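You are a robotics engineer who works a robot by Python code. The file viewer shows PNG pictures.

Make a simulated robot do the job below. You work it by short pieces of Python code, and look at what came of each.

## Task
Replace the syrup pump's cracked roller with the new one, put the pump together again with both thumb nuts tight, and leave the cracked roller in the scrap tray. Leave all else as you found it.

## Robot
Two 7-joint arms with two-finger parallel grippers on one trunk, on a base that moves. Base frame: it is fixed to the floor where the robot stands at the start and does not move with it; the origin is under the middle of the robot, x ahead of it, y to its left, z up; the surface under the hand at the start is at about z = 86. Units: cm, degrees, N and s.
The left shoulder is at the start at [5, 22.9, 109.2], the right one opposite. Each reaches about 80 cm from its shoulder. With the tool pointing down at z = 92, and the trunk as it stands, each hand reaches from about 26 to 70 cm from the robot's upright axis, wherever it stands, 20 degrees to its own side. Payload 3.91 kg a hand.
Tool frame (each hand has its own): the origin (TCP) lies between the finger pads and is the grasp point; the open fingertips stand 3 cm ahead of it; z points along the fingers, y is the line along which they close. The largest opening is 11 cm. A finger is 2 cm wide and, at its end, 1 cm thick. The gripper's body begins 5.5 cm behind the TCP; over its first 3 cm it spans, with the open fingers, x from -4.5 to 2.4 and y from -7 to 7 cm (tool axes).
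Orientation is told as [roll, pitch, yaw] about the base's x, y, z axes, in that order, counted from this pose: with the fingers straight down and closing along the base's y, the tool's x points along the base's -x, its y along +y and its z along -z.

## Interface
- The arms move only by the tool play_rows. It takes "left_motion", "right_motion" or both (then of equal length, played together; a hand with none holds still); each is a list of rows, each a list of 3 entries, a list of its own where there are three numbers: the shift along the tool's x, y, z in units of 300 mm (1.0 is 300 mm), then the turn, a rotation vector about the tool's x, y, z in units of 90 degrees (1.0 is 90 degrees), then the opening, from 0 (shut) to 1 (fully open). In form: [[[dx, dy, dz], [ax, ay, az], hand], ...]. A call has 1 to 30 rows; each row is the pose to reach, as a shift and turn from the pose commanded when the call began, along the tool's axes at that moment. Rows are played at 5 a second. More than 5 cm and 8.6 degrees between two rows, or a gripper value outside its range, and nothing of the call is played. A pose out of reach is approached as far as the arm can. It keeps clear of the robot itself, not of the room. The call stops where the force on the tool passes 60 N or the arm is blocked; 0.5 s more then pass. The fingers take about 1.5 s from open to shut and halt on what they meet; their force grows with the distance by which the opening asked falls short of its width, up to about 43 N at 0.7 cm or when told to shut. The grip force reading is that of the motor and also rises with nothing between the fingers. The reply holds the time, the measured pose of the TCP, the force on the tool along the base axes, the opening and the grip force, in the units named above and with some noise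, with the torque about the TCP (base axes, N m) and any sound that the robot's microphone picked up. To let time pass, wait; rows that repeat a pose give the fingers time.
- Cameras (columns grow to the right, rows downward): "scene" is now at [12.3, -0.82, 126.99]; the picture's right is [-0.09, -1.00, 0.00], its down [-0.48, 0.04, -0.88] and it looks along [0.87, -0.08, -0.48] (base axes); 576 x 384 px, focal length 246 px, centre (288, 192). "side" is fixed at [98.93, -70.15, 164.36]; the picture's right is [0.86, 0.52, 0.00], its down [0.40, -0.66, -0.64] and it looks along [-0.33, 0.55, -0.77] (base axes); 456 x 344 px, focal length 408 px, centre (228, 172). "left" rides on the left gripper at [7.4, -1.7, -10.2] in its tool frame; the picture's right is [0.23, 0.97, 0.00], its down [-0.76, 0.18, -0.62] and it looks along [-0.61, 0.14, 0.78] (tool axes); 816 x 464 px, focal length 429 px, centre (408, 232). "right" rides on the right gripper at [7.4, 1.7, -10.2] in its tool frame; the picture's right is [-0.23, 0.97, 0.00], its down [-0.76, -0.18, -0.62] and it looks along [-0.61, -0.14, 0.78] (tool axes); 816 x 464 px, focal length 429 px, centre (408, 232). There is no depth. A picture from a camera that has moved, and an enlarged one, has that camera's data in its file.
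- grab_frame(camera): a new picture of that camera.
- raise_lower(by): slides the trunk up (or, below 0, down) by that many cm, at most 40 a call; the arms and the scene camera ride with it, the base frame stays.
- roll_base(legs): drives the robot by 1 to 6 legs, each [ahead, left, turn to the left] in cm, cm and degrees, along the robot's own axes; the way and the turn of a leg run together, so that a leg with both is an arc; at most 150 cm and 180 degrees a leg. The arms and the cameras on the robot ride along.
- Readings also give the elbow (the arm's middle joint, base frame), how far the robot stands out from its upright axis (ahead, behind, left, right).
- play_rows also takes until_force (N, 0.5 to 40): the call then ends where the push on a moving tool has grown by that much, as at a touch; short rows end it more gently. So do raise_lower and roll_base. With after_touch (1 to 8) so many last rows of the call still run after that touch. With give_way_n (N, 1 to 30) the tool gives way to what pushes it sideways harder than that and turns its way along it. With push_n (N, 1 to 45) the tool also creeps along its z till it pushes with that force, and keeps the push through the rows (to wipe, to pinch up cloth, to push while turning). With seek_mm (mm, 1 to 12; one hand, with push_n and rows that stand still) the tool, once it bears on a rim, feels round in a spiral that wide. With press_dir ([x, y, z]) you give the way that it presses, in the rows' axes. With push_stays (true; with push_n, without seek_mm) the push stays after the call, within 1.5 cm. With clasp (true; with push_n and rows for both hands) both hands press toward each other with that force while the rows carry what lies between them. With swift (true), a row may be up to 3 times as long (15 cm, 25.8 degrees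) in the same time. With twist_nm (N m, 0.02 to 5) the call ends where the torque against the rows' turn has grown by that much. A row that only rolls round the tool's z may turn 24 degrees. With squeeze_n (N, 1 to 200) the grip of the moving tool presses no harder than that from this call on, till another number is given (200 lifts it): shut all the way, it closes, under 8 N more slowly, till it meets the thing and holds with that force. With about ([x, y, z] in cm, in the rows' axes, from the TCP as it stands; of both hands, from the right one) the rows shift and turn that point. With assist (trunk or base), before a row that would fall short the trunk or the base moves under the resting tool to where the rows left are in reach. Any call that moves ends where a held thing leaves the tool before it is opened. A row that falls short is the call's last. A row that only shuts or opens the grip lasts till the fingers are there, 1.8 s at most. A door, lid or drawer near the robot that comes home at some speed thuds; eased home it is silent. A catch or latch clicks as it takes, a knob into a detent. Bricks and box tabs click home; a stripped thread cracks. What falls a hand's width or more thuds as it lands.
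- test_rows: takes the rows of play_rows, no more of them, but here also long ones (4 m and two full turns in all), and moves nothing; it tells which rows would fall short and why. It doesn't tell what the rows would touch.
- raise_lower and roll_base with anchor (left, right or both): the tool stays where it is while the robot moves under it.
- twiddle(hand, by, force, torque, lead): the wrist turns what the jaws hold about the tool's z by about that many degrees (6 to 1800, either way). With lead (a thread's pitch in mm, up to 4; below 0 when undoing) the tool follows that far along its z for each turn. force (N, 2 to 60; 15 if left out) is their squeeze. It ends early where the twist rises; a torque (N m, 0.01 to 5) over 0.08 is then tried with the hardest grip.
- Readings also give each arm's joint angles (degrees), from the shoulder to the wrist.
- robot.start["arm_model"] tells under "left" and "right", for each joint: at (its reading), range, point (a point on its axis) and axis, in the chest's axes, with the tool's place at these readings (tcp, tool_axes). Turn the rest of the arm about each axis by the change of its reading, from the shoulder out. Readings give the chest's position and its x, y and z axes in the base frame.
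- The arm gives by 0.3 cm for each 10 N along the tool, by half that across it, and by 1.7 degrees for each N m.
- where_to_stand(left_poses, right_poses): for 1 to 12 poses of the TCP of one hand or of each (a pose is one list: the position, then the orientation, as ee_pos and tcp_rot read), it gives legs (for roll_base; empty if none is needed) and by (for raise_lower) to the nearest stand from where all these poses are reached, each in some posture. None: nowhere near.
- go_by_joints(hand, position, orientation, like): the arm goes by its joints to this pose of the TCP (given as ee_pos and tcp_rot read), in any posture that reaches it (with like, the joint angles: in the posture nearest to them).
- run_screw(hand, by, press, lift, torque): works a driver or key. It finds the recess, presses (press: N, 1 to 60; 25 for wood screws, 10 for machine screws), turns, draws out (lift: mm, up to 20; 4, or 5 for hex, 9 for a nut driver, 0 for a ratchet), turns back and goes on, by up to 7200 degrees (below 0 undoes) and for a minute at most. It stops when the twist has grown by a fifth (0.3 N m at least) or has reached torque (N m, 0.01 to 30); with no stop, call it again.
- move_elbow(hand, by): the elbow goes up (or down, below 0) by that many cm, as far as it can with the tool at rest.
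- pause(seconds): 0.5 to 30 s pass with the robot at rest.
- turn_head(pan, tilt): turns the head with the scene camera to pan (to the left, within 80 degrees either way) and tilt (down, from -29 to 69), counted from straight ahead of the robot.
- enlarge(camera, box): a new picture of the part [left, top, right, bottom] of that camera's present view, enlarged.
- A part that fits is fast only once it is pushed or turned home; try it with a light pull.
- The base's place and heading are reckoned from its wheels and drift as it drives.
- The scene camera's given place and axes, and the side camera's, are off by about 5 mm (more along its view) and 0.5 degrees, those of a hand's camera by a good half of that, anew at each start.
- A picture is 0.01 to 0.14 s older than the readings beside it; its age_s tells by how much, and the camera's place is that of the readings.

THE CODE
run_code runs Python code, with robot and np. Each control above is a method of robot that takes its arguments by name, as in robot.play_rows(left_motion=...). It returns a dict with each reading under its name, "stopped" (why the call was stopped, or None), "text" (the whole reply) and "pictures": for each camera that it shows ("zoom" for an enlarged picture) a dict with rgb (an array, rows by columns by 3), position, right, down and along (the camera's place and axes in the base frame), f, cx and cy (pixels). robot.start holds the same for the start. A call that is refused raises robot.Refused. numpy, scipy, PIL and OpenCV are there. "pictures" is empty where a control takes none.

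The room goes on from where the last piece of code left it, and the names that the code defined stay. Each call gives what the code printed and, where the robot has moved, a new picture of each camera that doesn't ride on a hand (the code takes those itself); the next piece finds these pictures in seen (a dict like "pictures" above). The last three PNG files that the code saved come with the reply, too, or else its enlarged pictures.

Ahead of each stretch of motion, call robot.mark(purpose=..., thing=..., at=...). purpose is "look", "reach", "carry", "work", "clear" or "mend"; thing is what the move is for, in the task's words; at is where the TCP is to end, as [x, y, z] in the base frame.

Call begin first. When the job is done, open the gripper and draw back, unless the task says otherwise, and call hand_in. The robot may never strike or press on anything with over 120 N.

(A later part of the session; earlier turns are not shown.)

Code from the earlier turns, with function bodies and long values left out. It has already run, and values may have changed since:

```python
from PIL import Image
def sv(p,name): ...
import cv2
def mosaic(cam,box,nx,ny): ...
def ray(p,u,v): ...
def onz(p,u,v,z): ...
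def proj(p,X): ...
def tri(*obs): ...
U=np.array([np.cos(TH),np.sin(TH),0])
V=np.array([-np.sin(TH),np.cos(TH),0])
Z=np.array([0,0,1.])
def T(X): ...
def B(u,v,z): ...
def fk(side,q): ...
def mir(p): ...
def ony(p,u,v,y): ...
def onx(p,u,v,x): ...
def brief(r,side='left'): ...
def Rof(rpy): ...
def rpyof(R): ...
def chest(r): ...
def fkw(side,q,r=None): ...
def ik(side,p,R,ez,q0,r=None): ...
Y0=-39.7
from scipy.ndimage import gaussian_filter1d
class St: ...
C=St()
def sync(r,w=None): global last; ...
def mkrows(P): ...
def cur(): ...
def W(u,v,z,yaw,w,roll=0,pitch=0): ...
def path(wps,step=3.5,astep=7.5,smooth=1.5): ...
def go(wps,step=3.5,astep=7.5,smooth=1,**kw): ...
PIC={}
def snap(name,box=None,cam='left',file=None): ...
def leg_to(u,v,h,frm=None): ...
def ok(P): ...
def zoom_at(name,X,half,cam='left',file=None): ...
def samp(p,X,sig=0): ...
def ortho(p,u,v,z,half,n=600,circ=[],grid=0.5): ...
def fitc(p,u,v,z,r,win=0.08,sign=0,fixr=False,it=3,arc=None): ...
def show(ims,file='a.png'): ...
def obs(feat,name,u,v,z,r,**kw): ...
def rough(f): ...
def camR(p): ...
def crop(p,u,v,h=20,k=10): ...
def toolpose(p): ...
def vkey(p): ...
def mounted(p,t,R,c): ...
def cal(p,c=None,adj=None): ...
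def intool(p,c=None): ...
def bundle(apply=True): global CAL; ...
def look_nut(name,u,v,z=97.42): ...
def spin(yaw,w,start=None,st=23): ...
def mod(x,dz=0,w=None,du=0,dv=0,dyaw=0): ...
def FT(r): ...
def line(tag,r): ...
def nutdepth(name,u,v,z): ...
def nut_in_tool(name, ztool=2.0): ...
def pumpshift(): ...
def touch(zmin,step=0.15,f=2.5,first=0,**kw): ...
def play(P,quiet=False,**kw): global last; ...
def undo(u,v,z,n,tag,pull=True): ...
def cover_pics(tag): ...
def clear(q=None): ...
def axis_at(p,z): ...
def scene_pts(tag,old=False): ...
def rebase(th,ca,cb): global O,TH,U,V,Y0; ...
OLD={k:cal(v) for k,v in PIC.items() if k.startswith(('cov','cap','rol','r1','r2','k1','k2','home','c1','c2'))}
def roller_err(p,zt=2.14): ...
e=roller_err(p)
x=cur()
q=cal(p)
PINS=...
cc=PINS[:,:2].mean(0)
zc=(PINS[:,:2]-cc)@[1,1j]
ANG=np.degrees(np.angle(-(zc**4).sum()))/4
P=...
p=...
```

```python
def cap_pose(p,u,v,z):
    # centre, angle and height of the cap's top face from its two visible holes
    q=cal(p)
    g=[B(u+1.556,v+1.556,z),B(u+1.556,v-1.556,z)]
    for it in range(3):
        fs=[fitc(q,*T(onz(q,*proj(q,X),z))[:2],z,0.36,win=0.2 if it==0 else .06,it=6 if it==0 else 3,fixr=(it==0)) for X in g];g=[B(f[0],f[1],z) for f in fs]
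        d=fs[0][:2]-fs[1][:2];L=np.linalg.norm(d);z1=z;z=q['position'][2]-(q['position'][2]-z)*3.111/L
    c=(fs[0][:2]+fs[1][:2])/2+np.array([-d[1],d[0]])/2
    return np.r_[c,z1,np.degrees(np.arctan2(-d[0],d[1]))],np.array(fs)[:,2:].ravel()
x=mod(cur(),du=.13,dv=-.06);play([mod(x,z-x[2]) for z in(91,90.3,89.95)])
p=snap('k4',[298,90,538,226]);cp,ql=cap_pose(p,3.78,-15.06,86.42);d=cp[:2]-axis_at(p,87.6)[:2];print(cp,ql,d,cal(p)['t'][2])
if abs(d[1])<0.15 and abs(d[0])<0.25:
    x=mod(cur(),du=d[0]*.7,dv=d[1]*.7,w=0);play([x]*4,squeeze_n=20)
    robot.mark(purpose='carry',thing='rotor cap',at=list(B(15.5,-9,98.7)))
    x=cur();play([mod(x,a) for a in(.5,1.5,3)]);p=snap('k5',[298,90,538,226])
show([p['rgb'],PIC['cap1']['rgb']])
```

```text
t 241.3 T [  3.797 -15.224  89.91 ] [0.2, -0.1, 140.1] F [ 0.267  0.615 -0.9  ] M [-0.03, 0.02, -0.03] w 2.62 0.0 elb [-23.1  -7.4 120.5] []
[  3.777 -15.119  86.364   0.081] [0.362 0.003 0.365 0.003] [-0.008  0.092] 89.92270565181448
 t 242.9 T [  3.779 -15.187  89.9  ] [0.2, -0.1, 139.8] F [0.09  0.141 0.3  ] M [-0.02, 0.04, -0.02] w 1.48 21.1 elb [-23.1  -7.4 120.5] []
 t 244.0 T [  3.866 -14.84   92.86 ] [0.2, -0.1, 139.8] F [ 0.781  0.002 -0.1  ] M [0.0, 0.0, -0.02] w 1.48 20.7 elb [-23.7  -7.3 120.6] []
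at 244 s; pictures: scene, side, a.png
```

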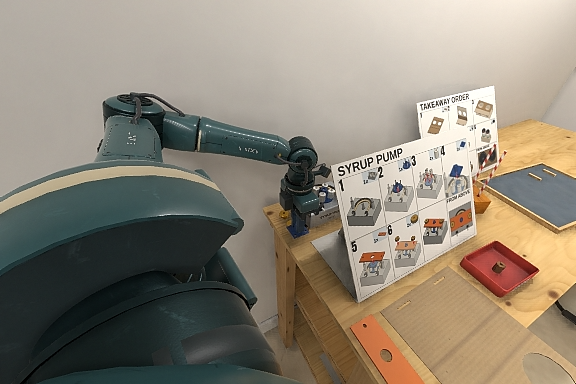

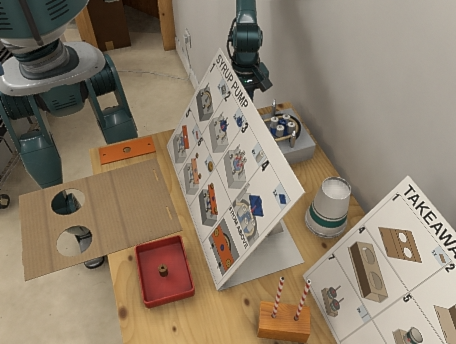

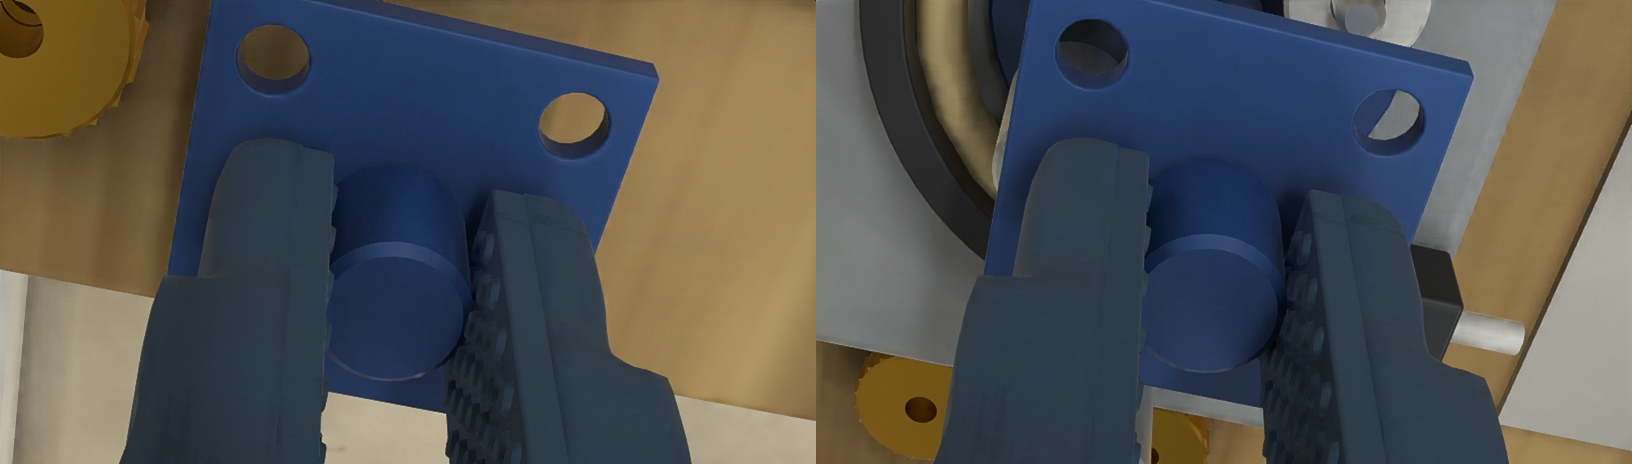

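```python
P=path([W(3.8,-15.1,94,180,0),W(3.8,-13,99,180,0),W(4.2,-12.2,103,180.5,0),W(14,-9.4,103,181.6,0),W(15.55,-9.05,101,181.6,0)],step=3)
P=np.vstack([P,W(15.55,-9.05,100.2,181.6,0),W(15.55,-9.05,99.75,181.6,0),W(15.55,-9.05,99.5,181.6,0)])
if ok(P):
    play(P);p=snap('k6',[298,60,538,196],file='a.png');q=cal(p);zt=q['t'][2]-3.55;a=axis_at(p,zt);cp,ql=cap_pose(p,a[0],a[1],zt);print(cp,ql)
    t=np.radians(cp[3]);hs=[(cp[0]+2.2*np.cos(t+k),cp[1]+2.2*np.sin(t+k)) for k in(np.pi/4,-np.pi/4)]
    show([ortho(p,*h,95.2,.8,400,circ=[(*h,.2)],grid=.2) for h in hs]+[ortho(p,*h,94.4,1.2,400,circ=[(*h,.9)]) for h in hs],'b.png');snap('i1s',[250,95,326,152],'side','c.png')
```

```text
t 246.9 T [15.502 -8.92  99.37 ] [0.1, -0.2, 141.6] F [0.561 0.732 0.6  ] M [-0.03, 0.01, -0.02] w 1.48 21.2 elb [-14.6  -9.4 122.8] []
[15.544 -9.003 95.805  1.907] [0.363 0.004 0.366 0.005]
at 247 s; pictures: scene, side, a.png, b.png, c.png
```

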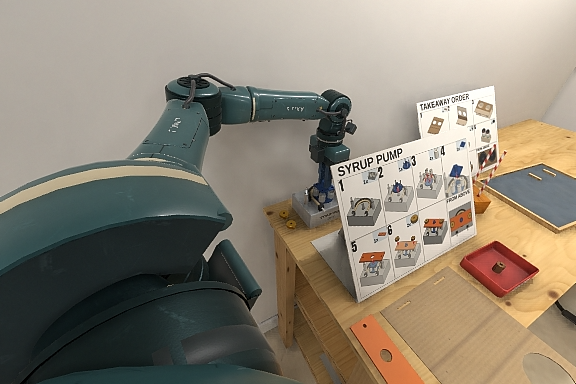

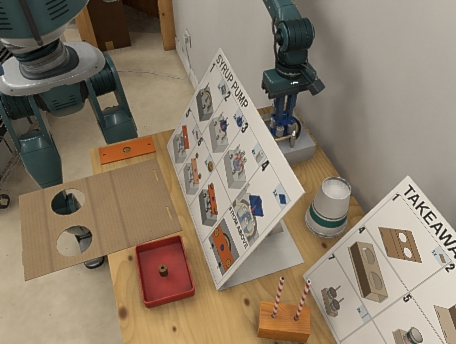

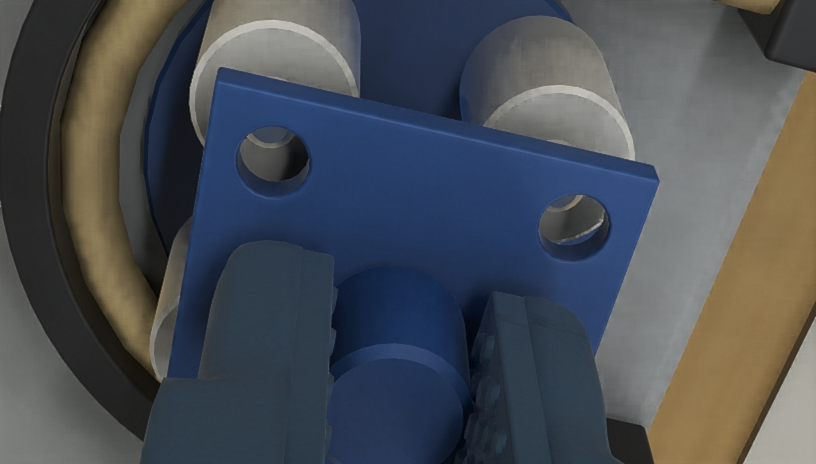

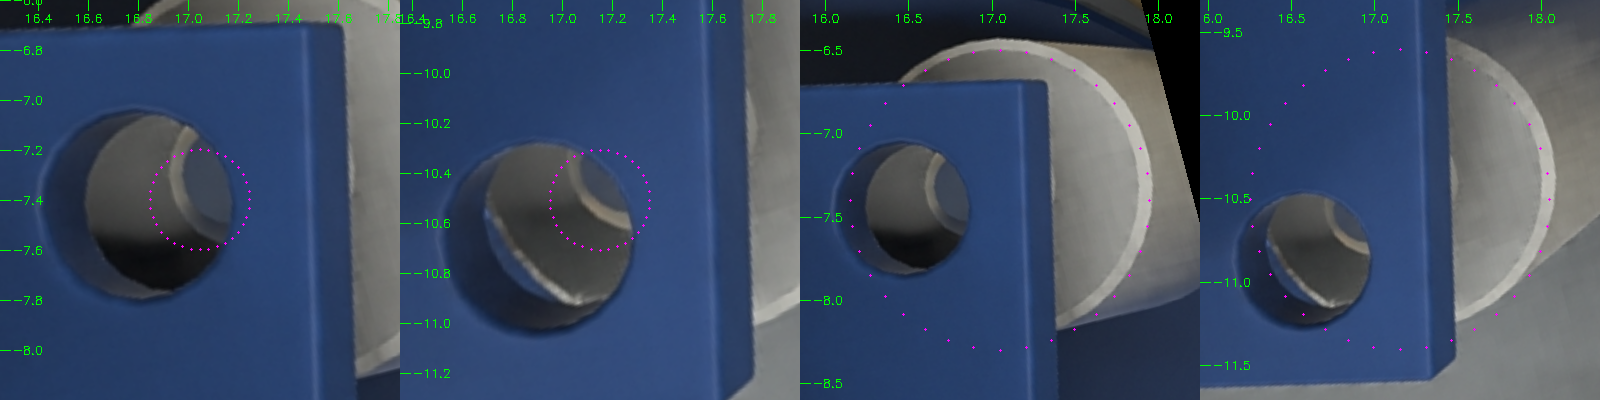

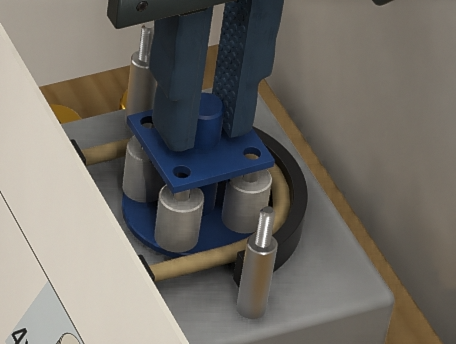

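```python
x=mod(cur(),du=.03,dv=.07);r=play([mod(x,-a) for a in np.arange(.08,1.5,.12)],until_force=3)
p=snap('k7',[298,90,538,226]);show([p['rgb'],PIC['cap0']['rgb']]);print(T(C.p),cal(p)['t'][2]);p=snap('i1s',[250,95,326,152],'side');show([p['rgb'],PIC['cap0s']['rgb']],'b.png')
```

```text
STOP stopped in row 10 (left hand): the force on the tool changed by as much as was asked; the commanded pose now lies on the row's line, as far along as the tool got
 t 249.4 T [15.609 -8.908 98.78 ] [0.1, -0.2, 141.6] F [0.947 0.272 0.2  ] M [-0.01, 0.0, 0.01] w 1.48 21.4 elb [-14.3  -9.5 122.4] []
[15.58 -8.98 98.78] 98.70782655762433
at 249 s; pictures: scene, side, a.png, b.png
```

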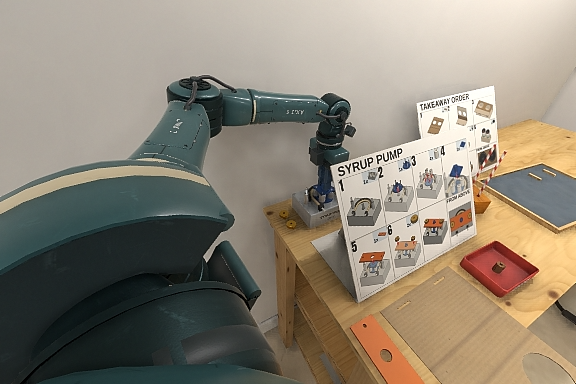

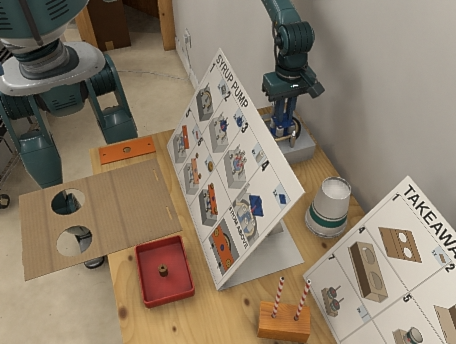

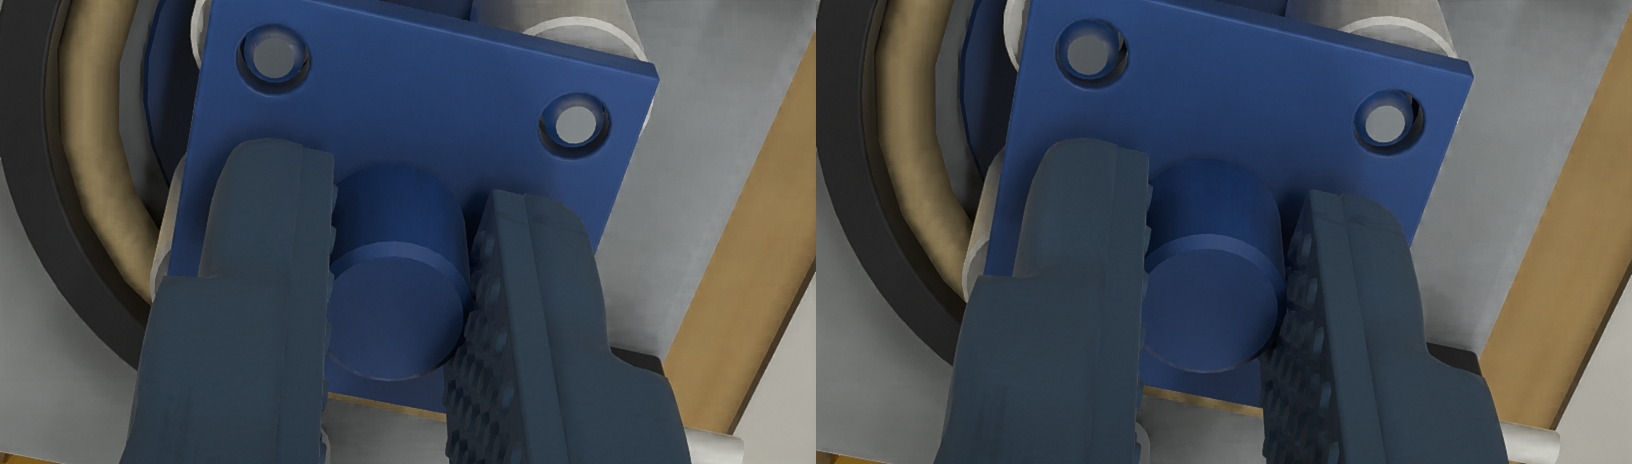

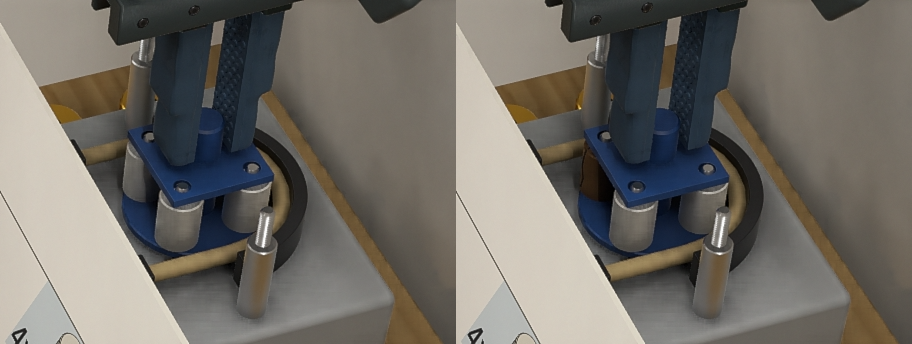

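```python
robot.mark(purpose='clear',thing='rotor cap',at=list(C.p+4*Z))
play([mod(cur(),w=2.8)],quiet=True)
robot.mark(purpose='reach',thing='pump cover',at=list(B(4.5,-47.3,89.05)))
x=cur()
P=path([mod(x,4),W(13,-10,119,150,5),W(5,-40,119,100,6.5),W(4.5,-47.3,110,90,6.5),W(4.5,-47.3,101,90,6.5)],step=4)
print(len(P))
if ok(P):
    r=play(P);print(clear())
    dz=129-r['left_elbow'][2]
    if dz>2:r=robot.move_elbow(hand='left',by=float(dz));last=r;line('elbow',r)
    r=play([W(4.5,-47.3,z,90,6.5) for z in(99,96,93,91.3,90.5)]);print(clear())
    p=snap('v1',file='a.png');snap('v1K',[298,90,538,226]);print(axis_at(p,86.2),cal(p)['t'][2],fitc(PIC['v1K'],4.5,-47.3,86.42,1.03,win=.3,it=6))
    snap('i1s',[250,95,326,152],'side','c.png');show([ortho(p,4.5,-46,86.42,6,600,grid=1),ortho(OLD['covT2'],4.5,-46,86.42,6,600,grid=1)],'b.png')
```

```text
21
 t 254.5 T [  4.166 -47.305 100.96 ] [-0.1, 0.2, 50.0] F [-0.677 -0.437  0.3  ] M [0.02, 0.03, -0.02] w 6.57 0.2 elb [ -1.3 -18.4 125.6] []
[9.7 8.4 8.4]
elbow t 255.3 T [  4.183 -47.278 100.98 ] [-0.1, 0.1, 50.0] F [0.653 0.156 0.6  ] M [-0.02, 0.01, 0.0] w 6.57 0.0 elb [ -1.4 -19.5 129.8] []
 t 256.8 T [  4.304 -47.19   90.52 ] [0.0, 0.1, 50.0] F [-0.257  0.307  0.6  ] M [0.0, 0.0, 0.01] w 6.57 0.1 elb [  0.7 -20.7 123.3] []
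[6.3 5.  4.9]
[  4.338 -47.188  86.2  ] 90.43175840923858 [  4.587 -47.119   1.045   0.006]
at 257 s; pictures: scene, side, a.png, c.png, b.png
```

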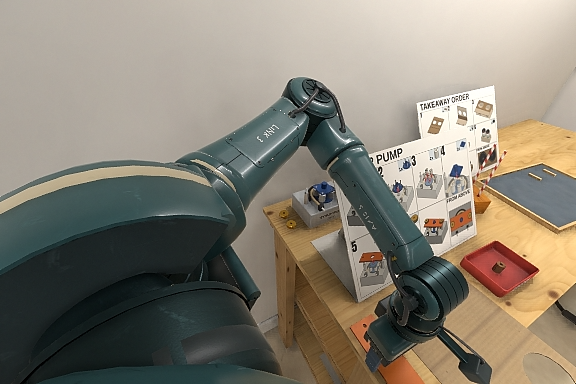

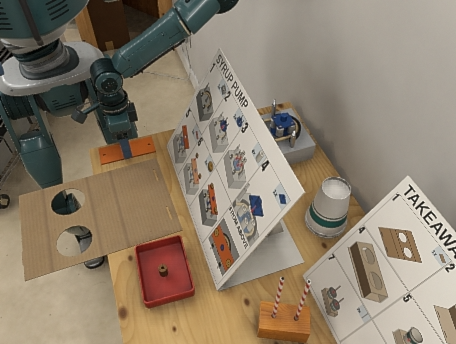

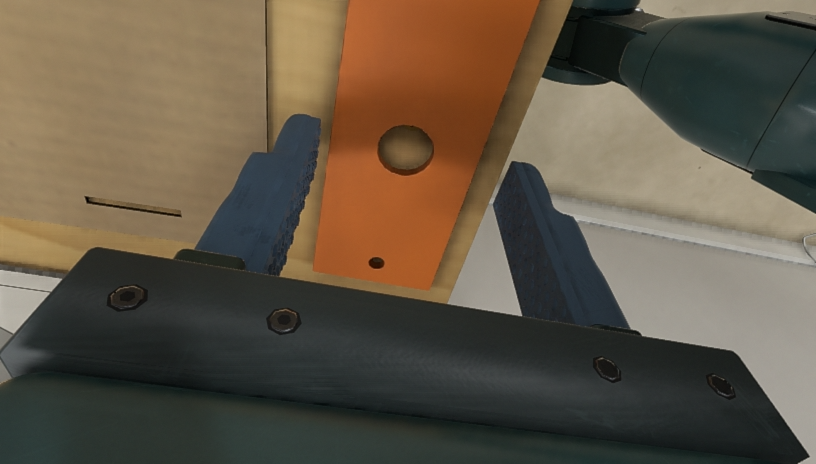

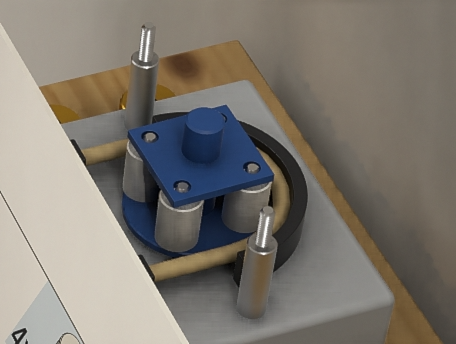

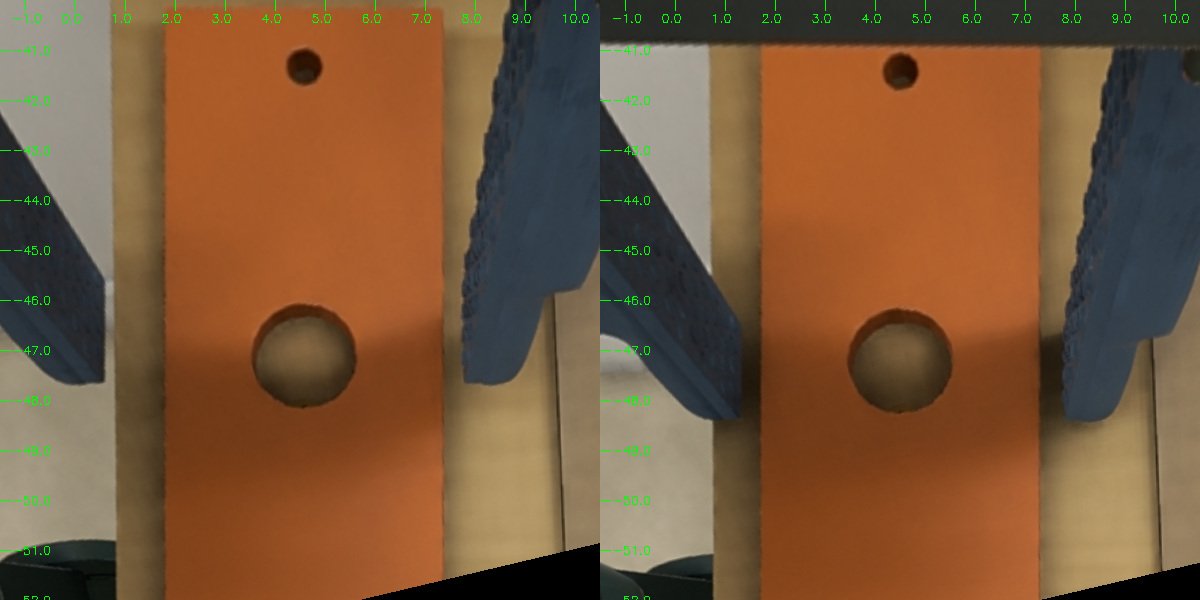

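```python
x=mod(cur(),du=.18,dv=.05);r=play([mod(x,z-x[2]) for z in(90,89.6,89.4,89.25,89.1,88.95,88.8,88.65)],until_force=2.5)
p=snap('v2K',[298,90,538,226]);a=axis_at(p,86.2);f=fitc(p,4.55,-47.2,86.42,1.04,win=.3,it=6);print(a,cal(p)['t'][2],f)
if r['stopped'] and abs(f[0]-a[0])<.3:
    x=mod(cur(),du=(f[0]-a[0])*.7,w=0);play([x]*4,squeeze_n=25)
    robot.mark(purpose='carry',thing='pump cover',at=list(B(15.5,-9,98.4)))
    x=cur();play([mod(x,a) for a in(.4,1.2,2.5)]);cover_pics('cov2')
    Image.fromarray(np.vstack([np.hstack([PIC[t]['rgb'],PIC[t+'A']['rgb']]) for t in('cov2','cov1')])).save('a.png');zoom_at('h',B(4.5,-47.3,89),6,'side','b.png')
```

```text
STOP stopped in row 7 (left hand): the force on the tool changed by as much as was asked; the commanded pose now lies on the row's line, as far along as the tool got
 t 258.8 T [  4.619 -47.317  89.03 ] [0.0, 0.1, 50.0] F [0.831 0.566 0.   ] M [0.01, -0.02, -0.02] w 6.53 0.1 elb [  1.1 -21.1 122.6] []
[  4.626 -47.324  86.2  ] 88.99194921098876 [  4.594 -47.244   1.046   0.005]
 t 260.1 T [  4.424 -47.115  88.99 ] [-0.1, 0.2, 49.9] F [-0.206  0.245  0.4  ] M [-0.02, -0.01, -0.01] w 5.49 22.2 elb [  1.1 -21.1 122.6] []
 t 261.2 T [  4.426 -47.179  91.46 ] [-0.2, 0.2, 49.9] F [ 0.23   0.193 -0.2  ] M [0.03, 0.0, -0.02] w 5.49 22.0 elb [  0.6 -20.4 124. ] []
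at 261 s; pictures: scene, side, a.png, b.png
```

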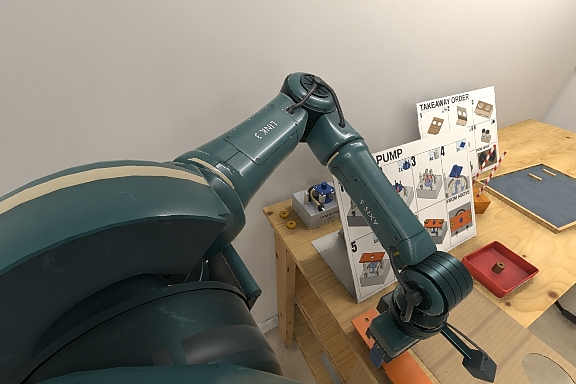

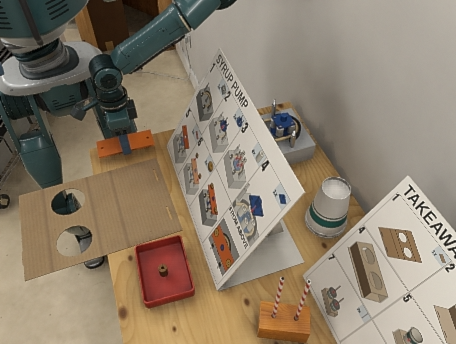

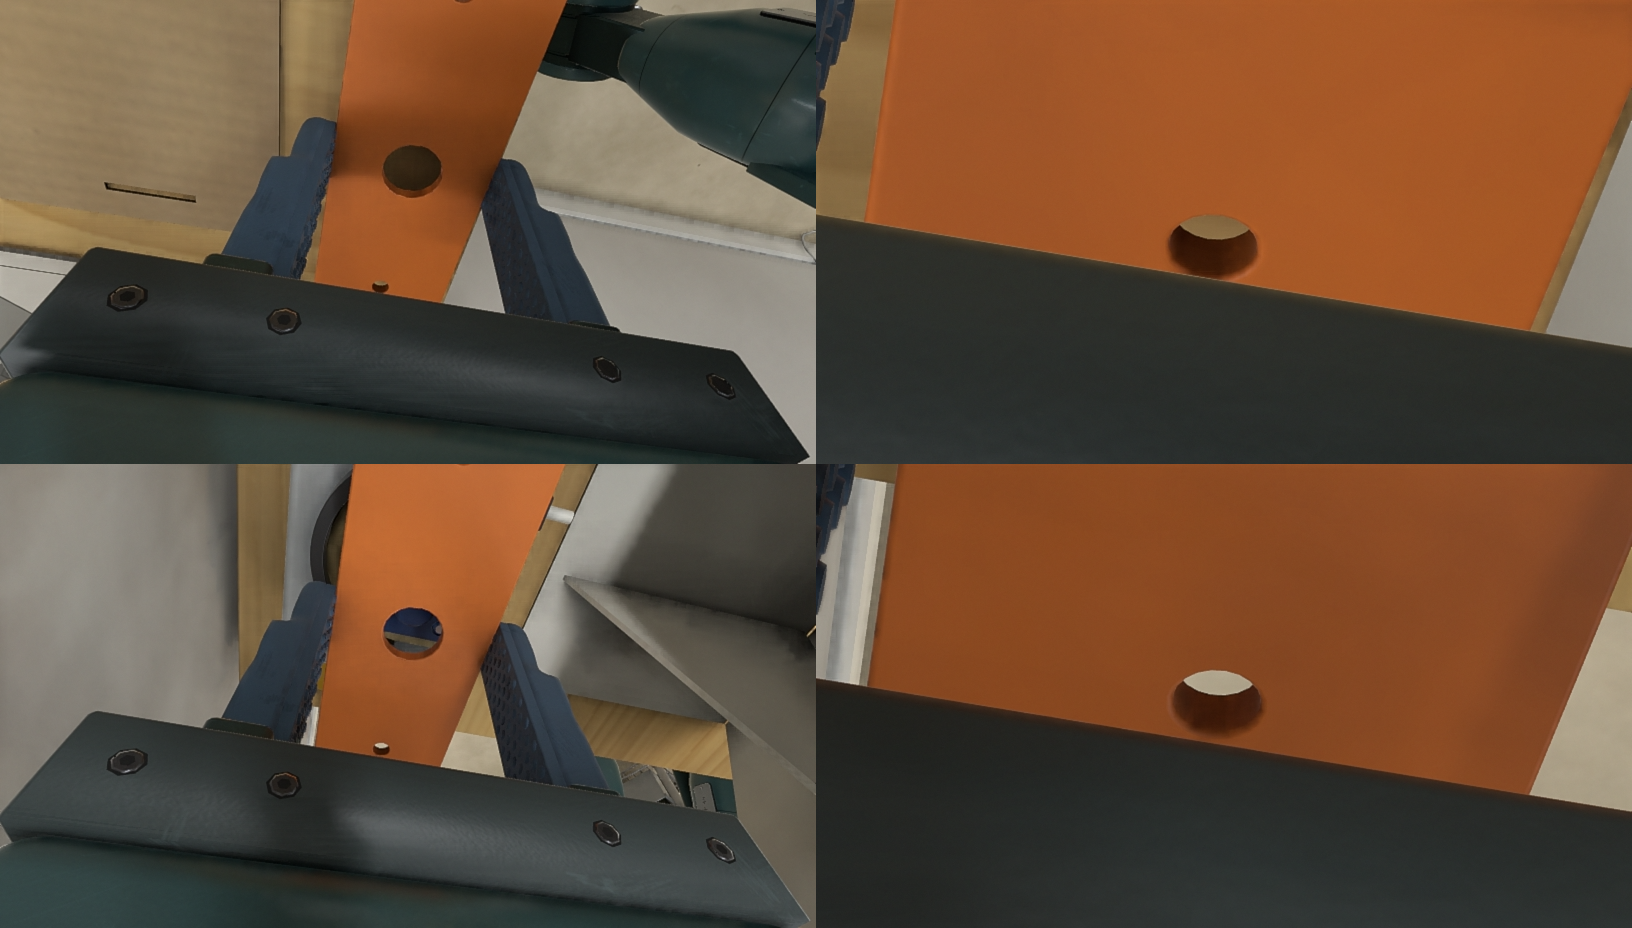

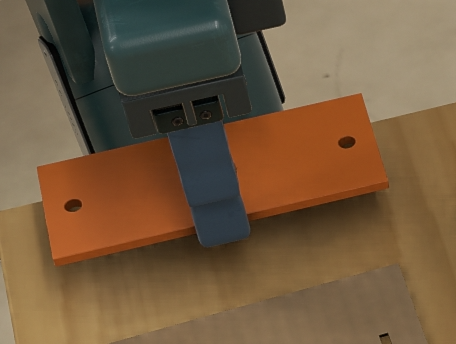

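```python
P=path([W(4.5,-47.3,110,90,0),W(5,-40,119.3,100,0),W(13,-10,119.3,150,0),W(15.5,-9.05,104,180.6,0),W(15.5,-9.05,102,180.6,0)])
P=np.vstack([P]+[W(15.53,-9.05,z,180.6,0) for z in(101.3,100.8,100.6)]);print(len(P))
def cover_err(tag):
    cover_pics(tag);p=PIC[tag+'K'];q=cal(p);zt=q['t'][2]-2.58;a=axis_at(p,zt)
    h=fitc(p,a[0],a[1],zt,1.046,win=.15,it=5);hA=fitc(PIC[tag+'A'],h[0]-5.8,h[1]-.06,zt,.37,win=.15,it=5,fixr=True)
    k=fitc(p,h[0],h[1],96.95,.69,win=.15,it=5,fixr=True,arc=(90,270))
    print('tcp',T(q['t']),'hole',h,'holeA',hA,'ang',np.degrees(np.arctan2(h[1]-hA[1],h[0]-hA[0])),'knob',k)
    show([ortho(p,h[0],h[1],96.95,1.3,464,circ=[(h[0],h[1],.69)]),PIC[tag]['rgb']],'a.png')
    Image.fromarray(cv2.resize(np.hstack([PIC[tag+'s']['rgb'],PIC['cov0s']['rgb']]),None,fx=1.7,fy=1.7,interpolation=cv2.INTER_CUBIC)).save('b.png')
    show([ortho(PIC[tag],15,-11,91.2,10,700,grid=2),ortho(OLD['cov0'],15,-11,91.2,10,700,grid=2)],'c.png')
    return k[:2]-h[:2]
if ok(P):
    play(P);e=cover_err('cov3');print(e)
    q=OLD['cov0K'];zt=q['t'][2]-2.58;h=fitc(q,15.5,-8.95,zt,1.046,win=.15,it=5,arc=(-100,100));q=OLD['cov1K'];zt=q['t'][2]-2.58;h1=fitc(q,15.5,-8.9,zt,1.046,win=.15,it=5);hA=fitc(OLD['cov1A'],h1[0]-5.8,h1[1]-.06,zt,.37,win=.15,it=5,fixr=True);print(h,h1,hA,np.degrees(np.arctan2(h1[1]-hA[1],h1[0]-hA[0])))
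```

```text
28
 t 267.1 T [ 15.363  -9.049 100.41 ] [0.0, 0.1, 140.3] F [-0.129  0.153 -0.7  ] M [-0.01, -0.01, -0.02] w 5.48 21.2 elb [-14.3  -9.8 125. ] []
tcp [ 15.421  -9.042 100.479] hole [15.356 -9.05   1.043  0.006] holeA [ 9.564 -9.078  0.37   0.008] ang 0.2829037292849427 knob [15.458 -8.894  0.69   0.015]
[0.103 0.156]
[15.493 -8.935  1.049  0.006] [15.463 -8.892  1.036  0.005] [ 9.712 -8.963  0.37   0.007] 0.7085909075911252
at 267 s; pictures: scene, side, a.png, b.png, c.png
```

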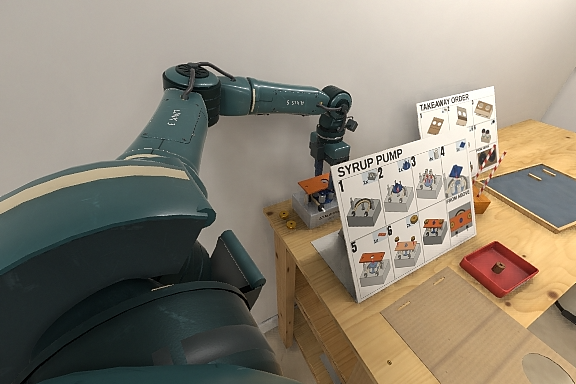

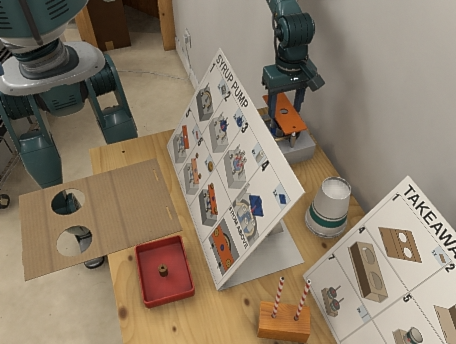

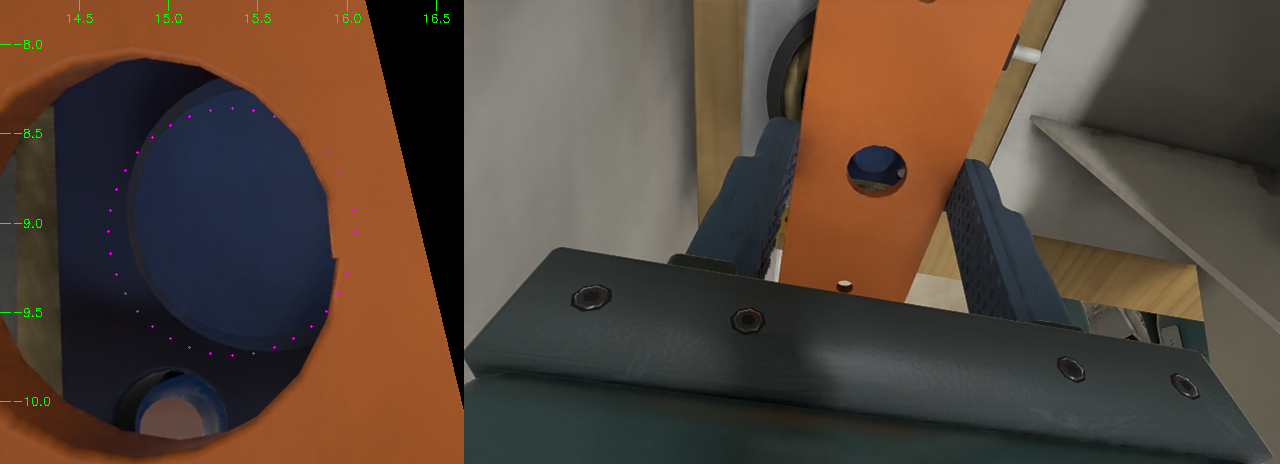

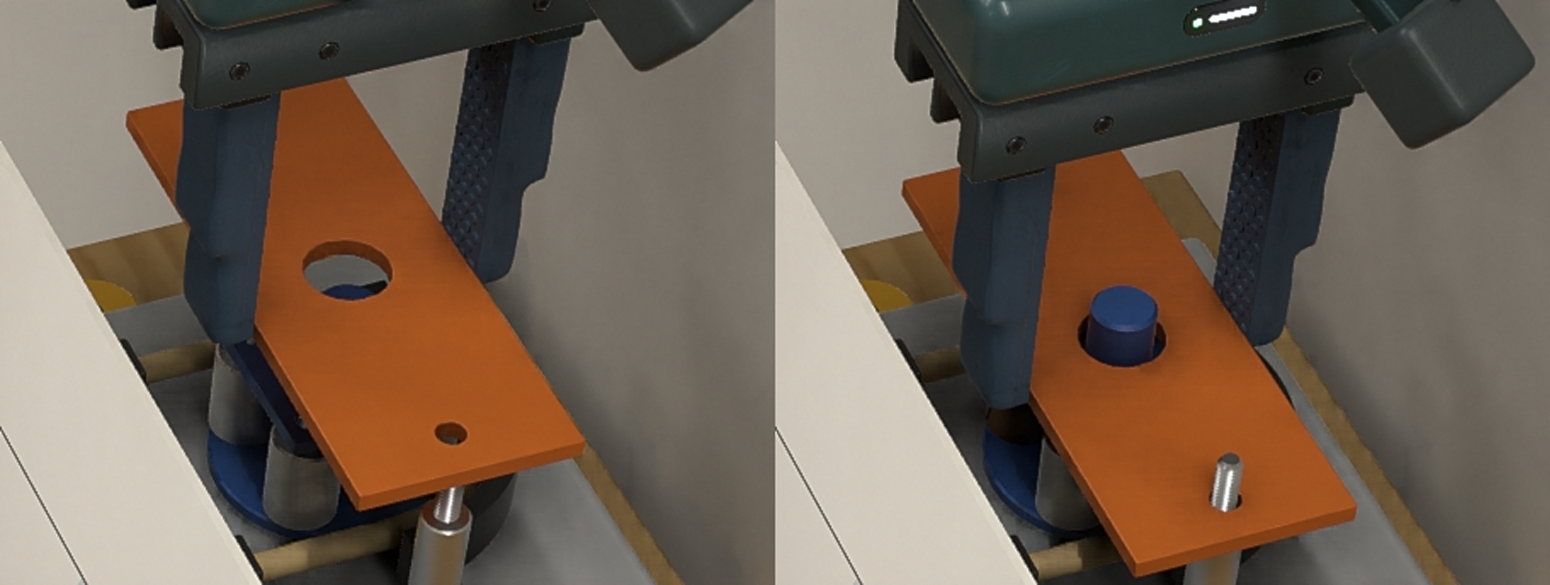

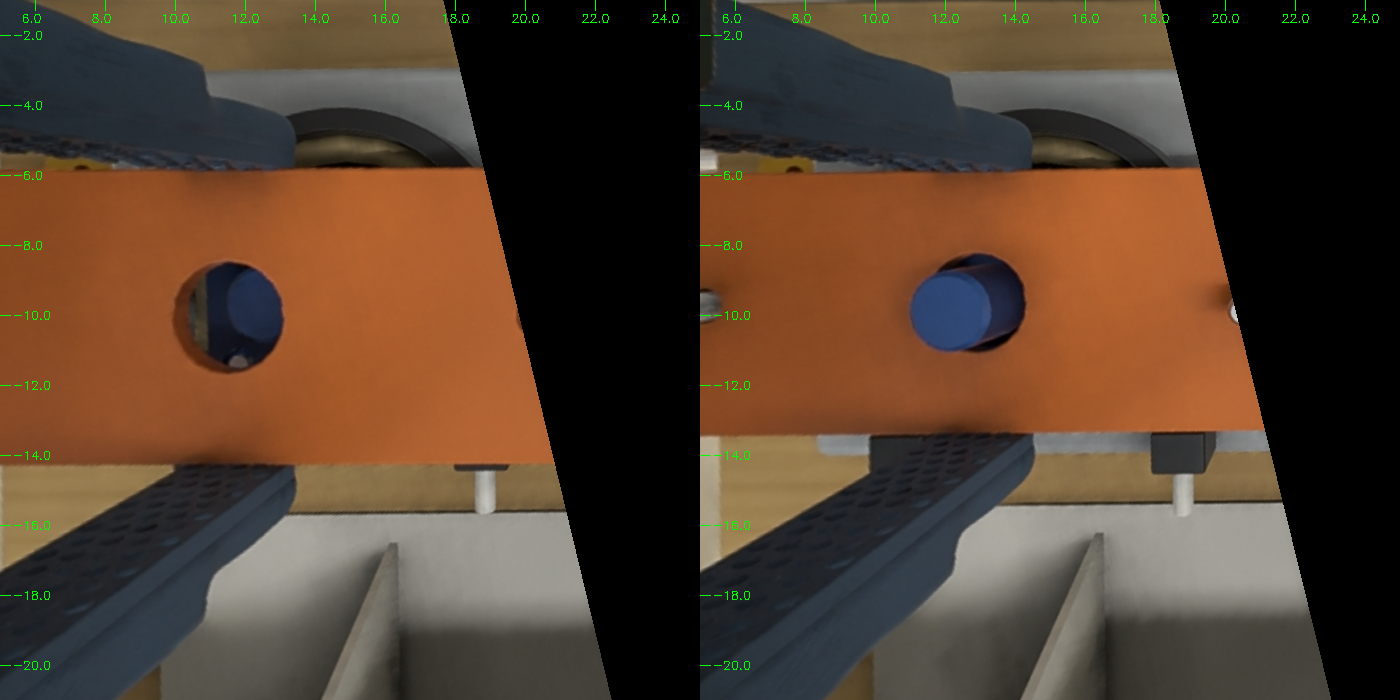

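```python
def side_cover(p,z):
    # straight edges of the cover's outline, seen by the fixed camera
    def edge(pts,dirv):
        out=[]
        for P0 in pts:
            s=np.linspace(-.9,.9,181);X=P0+s[:,None]*dirv;c=samp(p,X,.8);o=(c[:,0]-c[:,1])/(c[:,0]+c[:,1]+1);out.append(T(X[np.gradient(gaussian_filter1d(o,2)).argmin()]))
        return np.array(out)
    e=edge([B(u,-6.9,z) for u in[9.6,10,10.5,11,11.5,12,12.5,13,19.8,20.3,20.8,21.3,21.8,22.2]],V);k=np.polyfit(e[:,0]-16,e[:,1],1)
    e2=edge([B(22.7,v,z-.4) for v in[-12,-11.5,-11,-8,-7.5]],U)
    return np.array([np.median(e2[:,0]),k[1],np.degrees(k[0]),np.std(e[:,1]-np.polyval(k,e[:,0]-16))])
s0=side_cover(PIC['cov0s'],96.07);s3=side_cover(PIC['cov3s'],96.07+2.09);print(s0,s3,s0-s3)
for pts,p,z in[([(127,112),(360,497),(584,441)],PIC['cov3s'],98.16),([(127,181),(362,565),(581,507)],PIC['cov0s'],96.07)]:print([T(onz(p,a/1.7,b/1.7,z))[:2] for a,b in pts])
```

```text
[22.88  -6.757  0.502  0.012] [22.84  -6.936  0.171  0.006] [0.04  0.178 0.331 0.006]
[array([  8.625, -12.509]), array([ 22.686, -12.544]), array([22.682, -6.995])]
[array([  8.78 , -12.425]), array([ 22.854, -12.324]), array([22.779, -6.774])]
at 267 s; pictures: none, as the robot has not moved
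```

```python
x=mod(cur(),du=.11,dv=.10,dyaw=.42,dz=-.1);play([x,x]);e=cover_err('cov4');zc=cal(PIC['cov4'])['t'][2]-98.39+96.07;ds=s0-side_cover(PIC['cov4s'],zc);print(e,ds)
d=np.array([e[0]+.03,(e[1]-.03+ds[1]-.03)/2])
if np.linalg.norm(d)<0.11 and abs(ds[2])<0.4:
    x=mod(cur(),du=d[0]*.7,dv=d[1]*.7);r=play([mod(x,-a) for a in(.1,.25,.4,.55,.7,.85,1,1.25,1.5,1.75,1.95,2.1,2.25,2.4,2.55)],until_force=4)
    cover_pics('cov5');print(T(cal(PIC['cov5'])['t']));show([PIC['cov5']['rgb'],PIC['cov0']['rgb']]);show([PIC['cov5s']['rgb'],PIC['cov0s']['rgb']],'b.png');sv(PIC['cov5c'],'c.png')
```

```text
t 267.6 T [ 15.426  -8.892 100.4  ] [0.1, 0.1, 140.8] F [ 1.023  0.336 -1.4  ] M [0.01, -0.01, 0.01] w 5.48 21.7 elb [-14.3  -9.8 125. ] []
tcp [ 15.437  -8.926 100.343] hole [15.372 -8.938  1.043  0.006] holeA [ 9.582 -9.016  0.37   0.009] ang 0.7731880389047756 knob [15.478 -8.935  0.69   0.011]
[0.106 0.003] [ 0.08  -0.    -0.197  0.009]
at 268 s; pictures: scene, side, a.png, b.png, c.png
```

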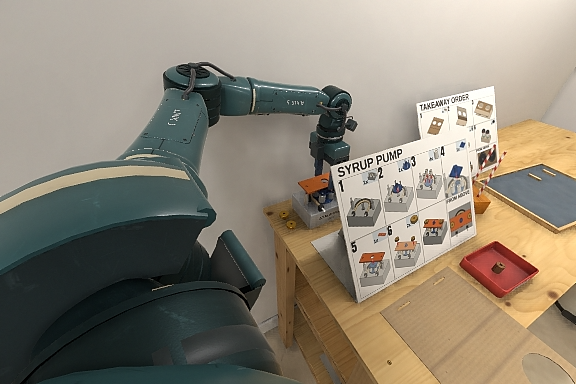

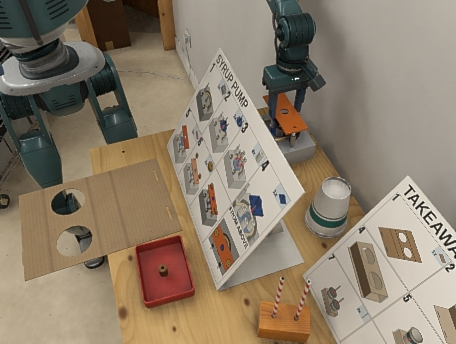

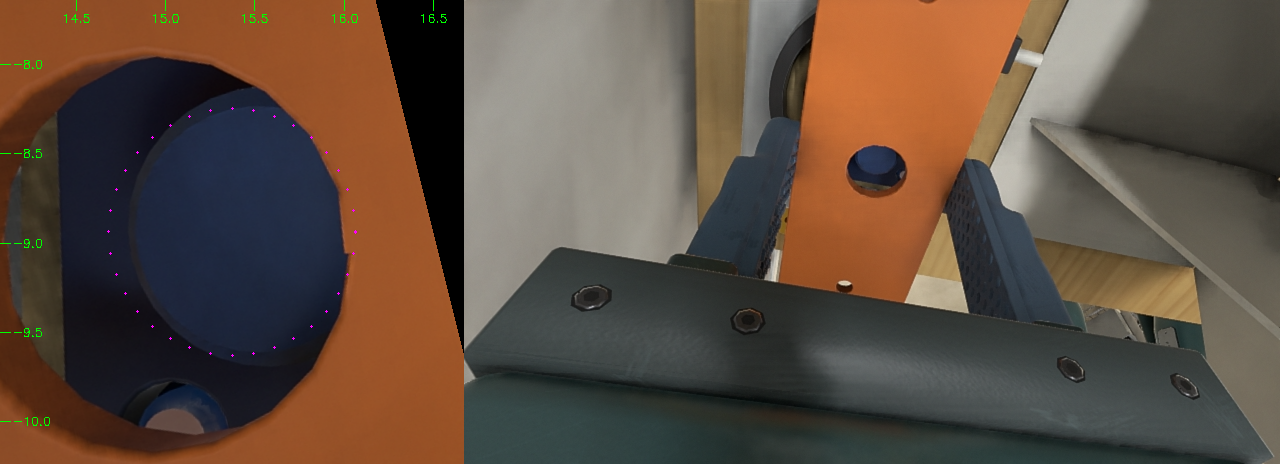

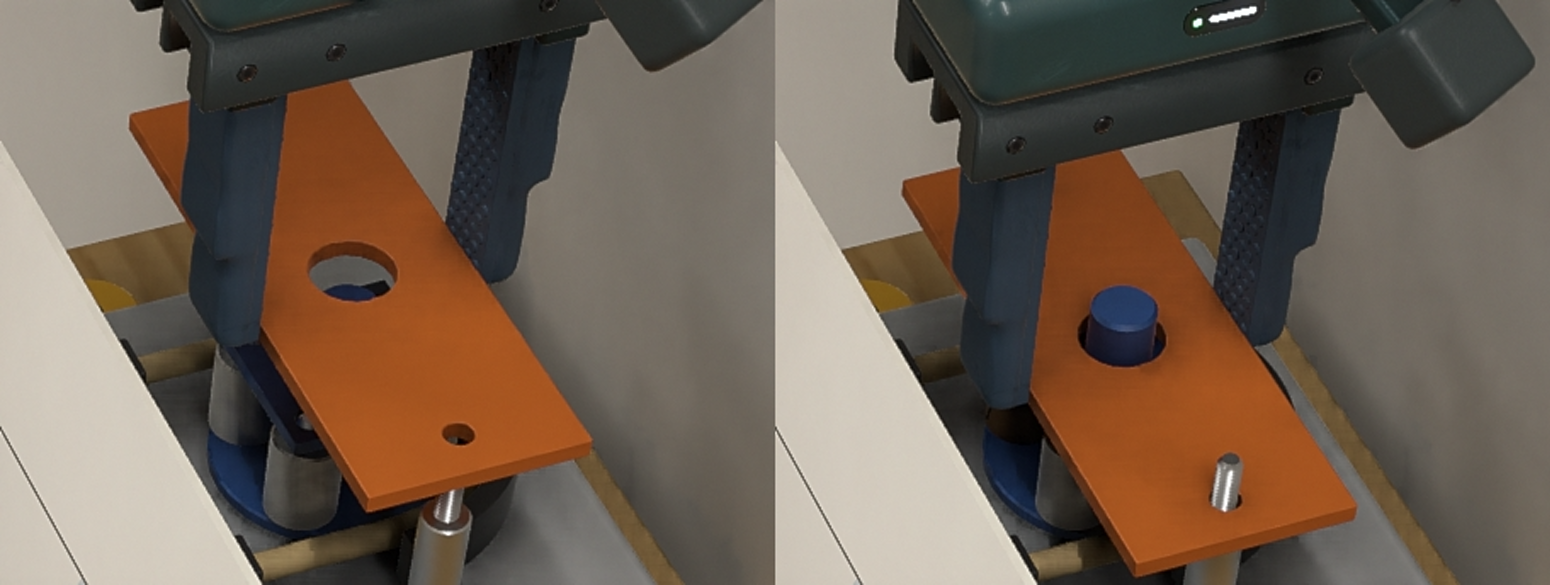

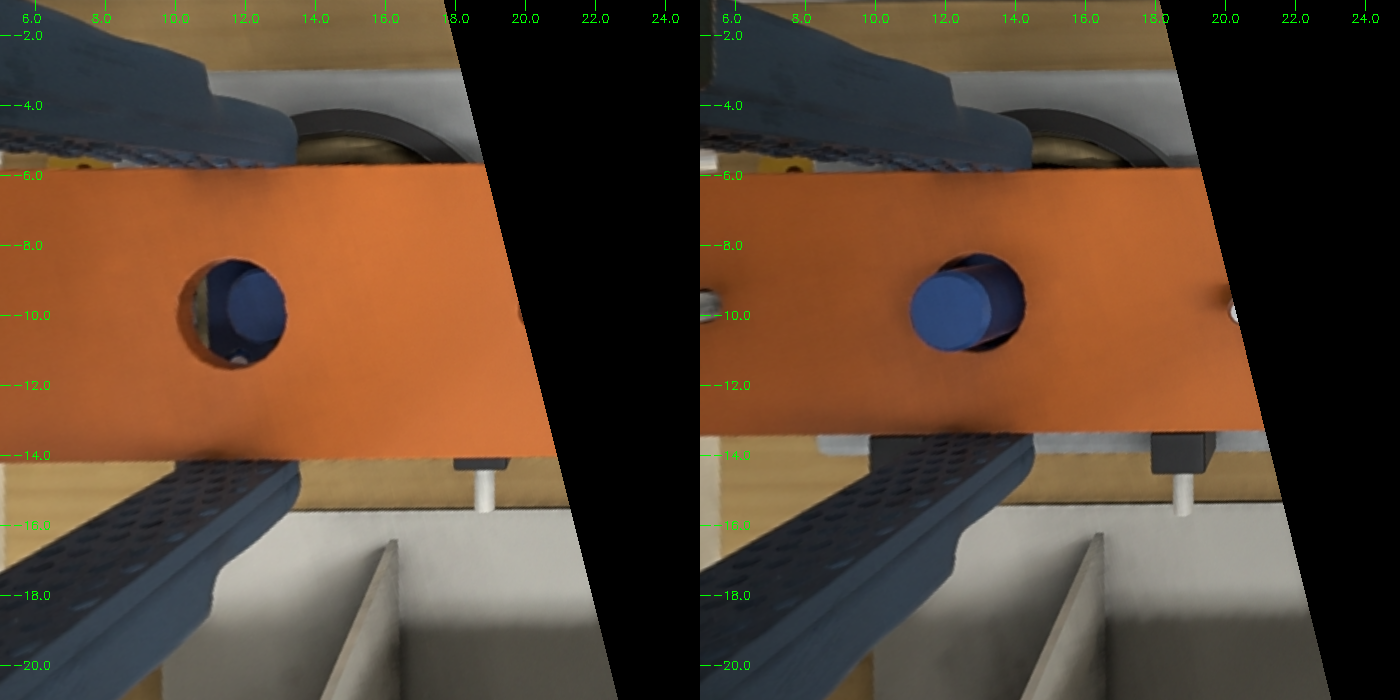

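```python
x=mod(cur(),du=.09,dv=-.03,dyaw=-.1);r=play([mod(x,-a) for a in(.03,.15,.3,.45,.6,.8,1,1.25,1.5,1.75,1.95,2.1,2.25,2.4,2.55)],until_force=4)
cover_pics('cov5');print(T(cal(PIC['cov5'])['t']));show([PIC['cov5']['rgb'],PIC['cov0']['rgb']]);show([PIC['cov5s']['rgb'],PIC['cov0s']['rgb']],'b.png');sv(PIC['cov5c'],'c.png')
```

```text
STOP stopped in row 14 (left hand): the force on the tool changed by as much as was asked; the commanded pose now lies on the row's line, as far along as the tool got
 t 271.0 T [15.562 -8.96  98.32 ] [0.0, 0.1, 140.8] F [-0.665 -0.297 -0.2  ] M [0.02, -0.04, 0.07] w 5.48 21.5 elb [-13.8  -9.6 124.3] []
[15.539 -9.005 98.329]
at 271 s; pictures: scene, side, a.png, b.png, c.png
```

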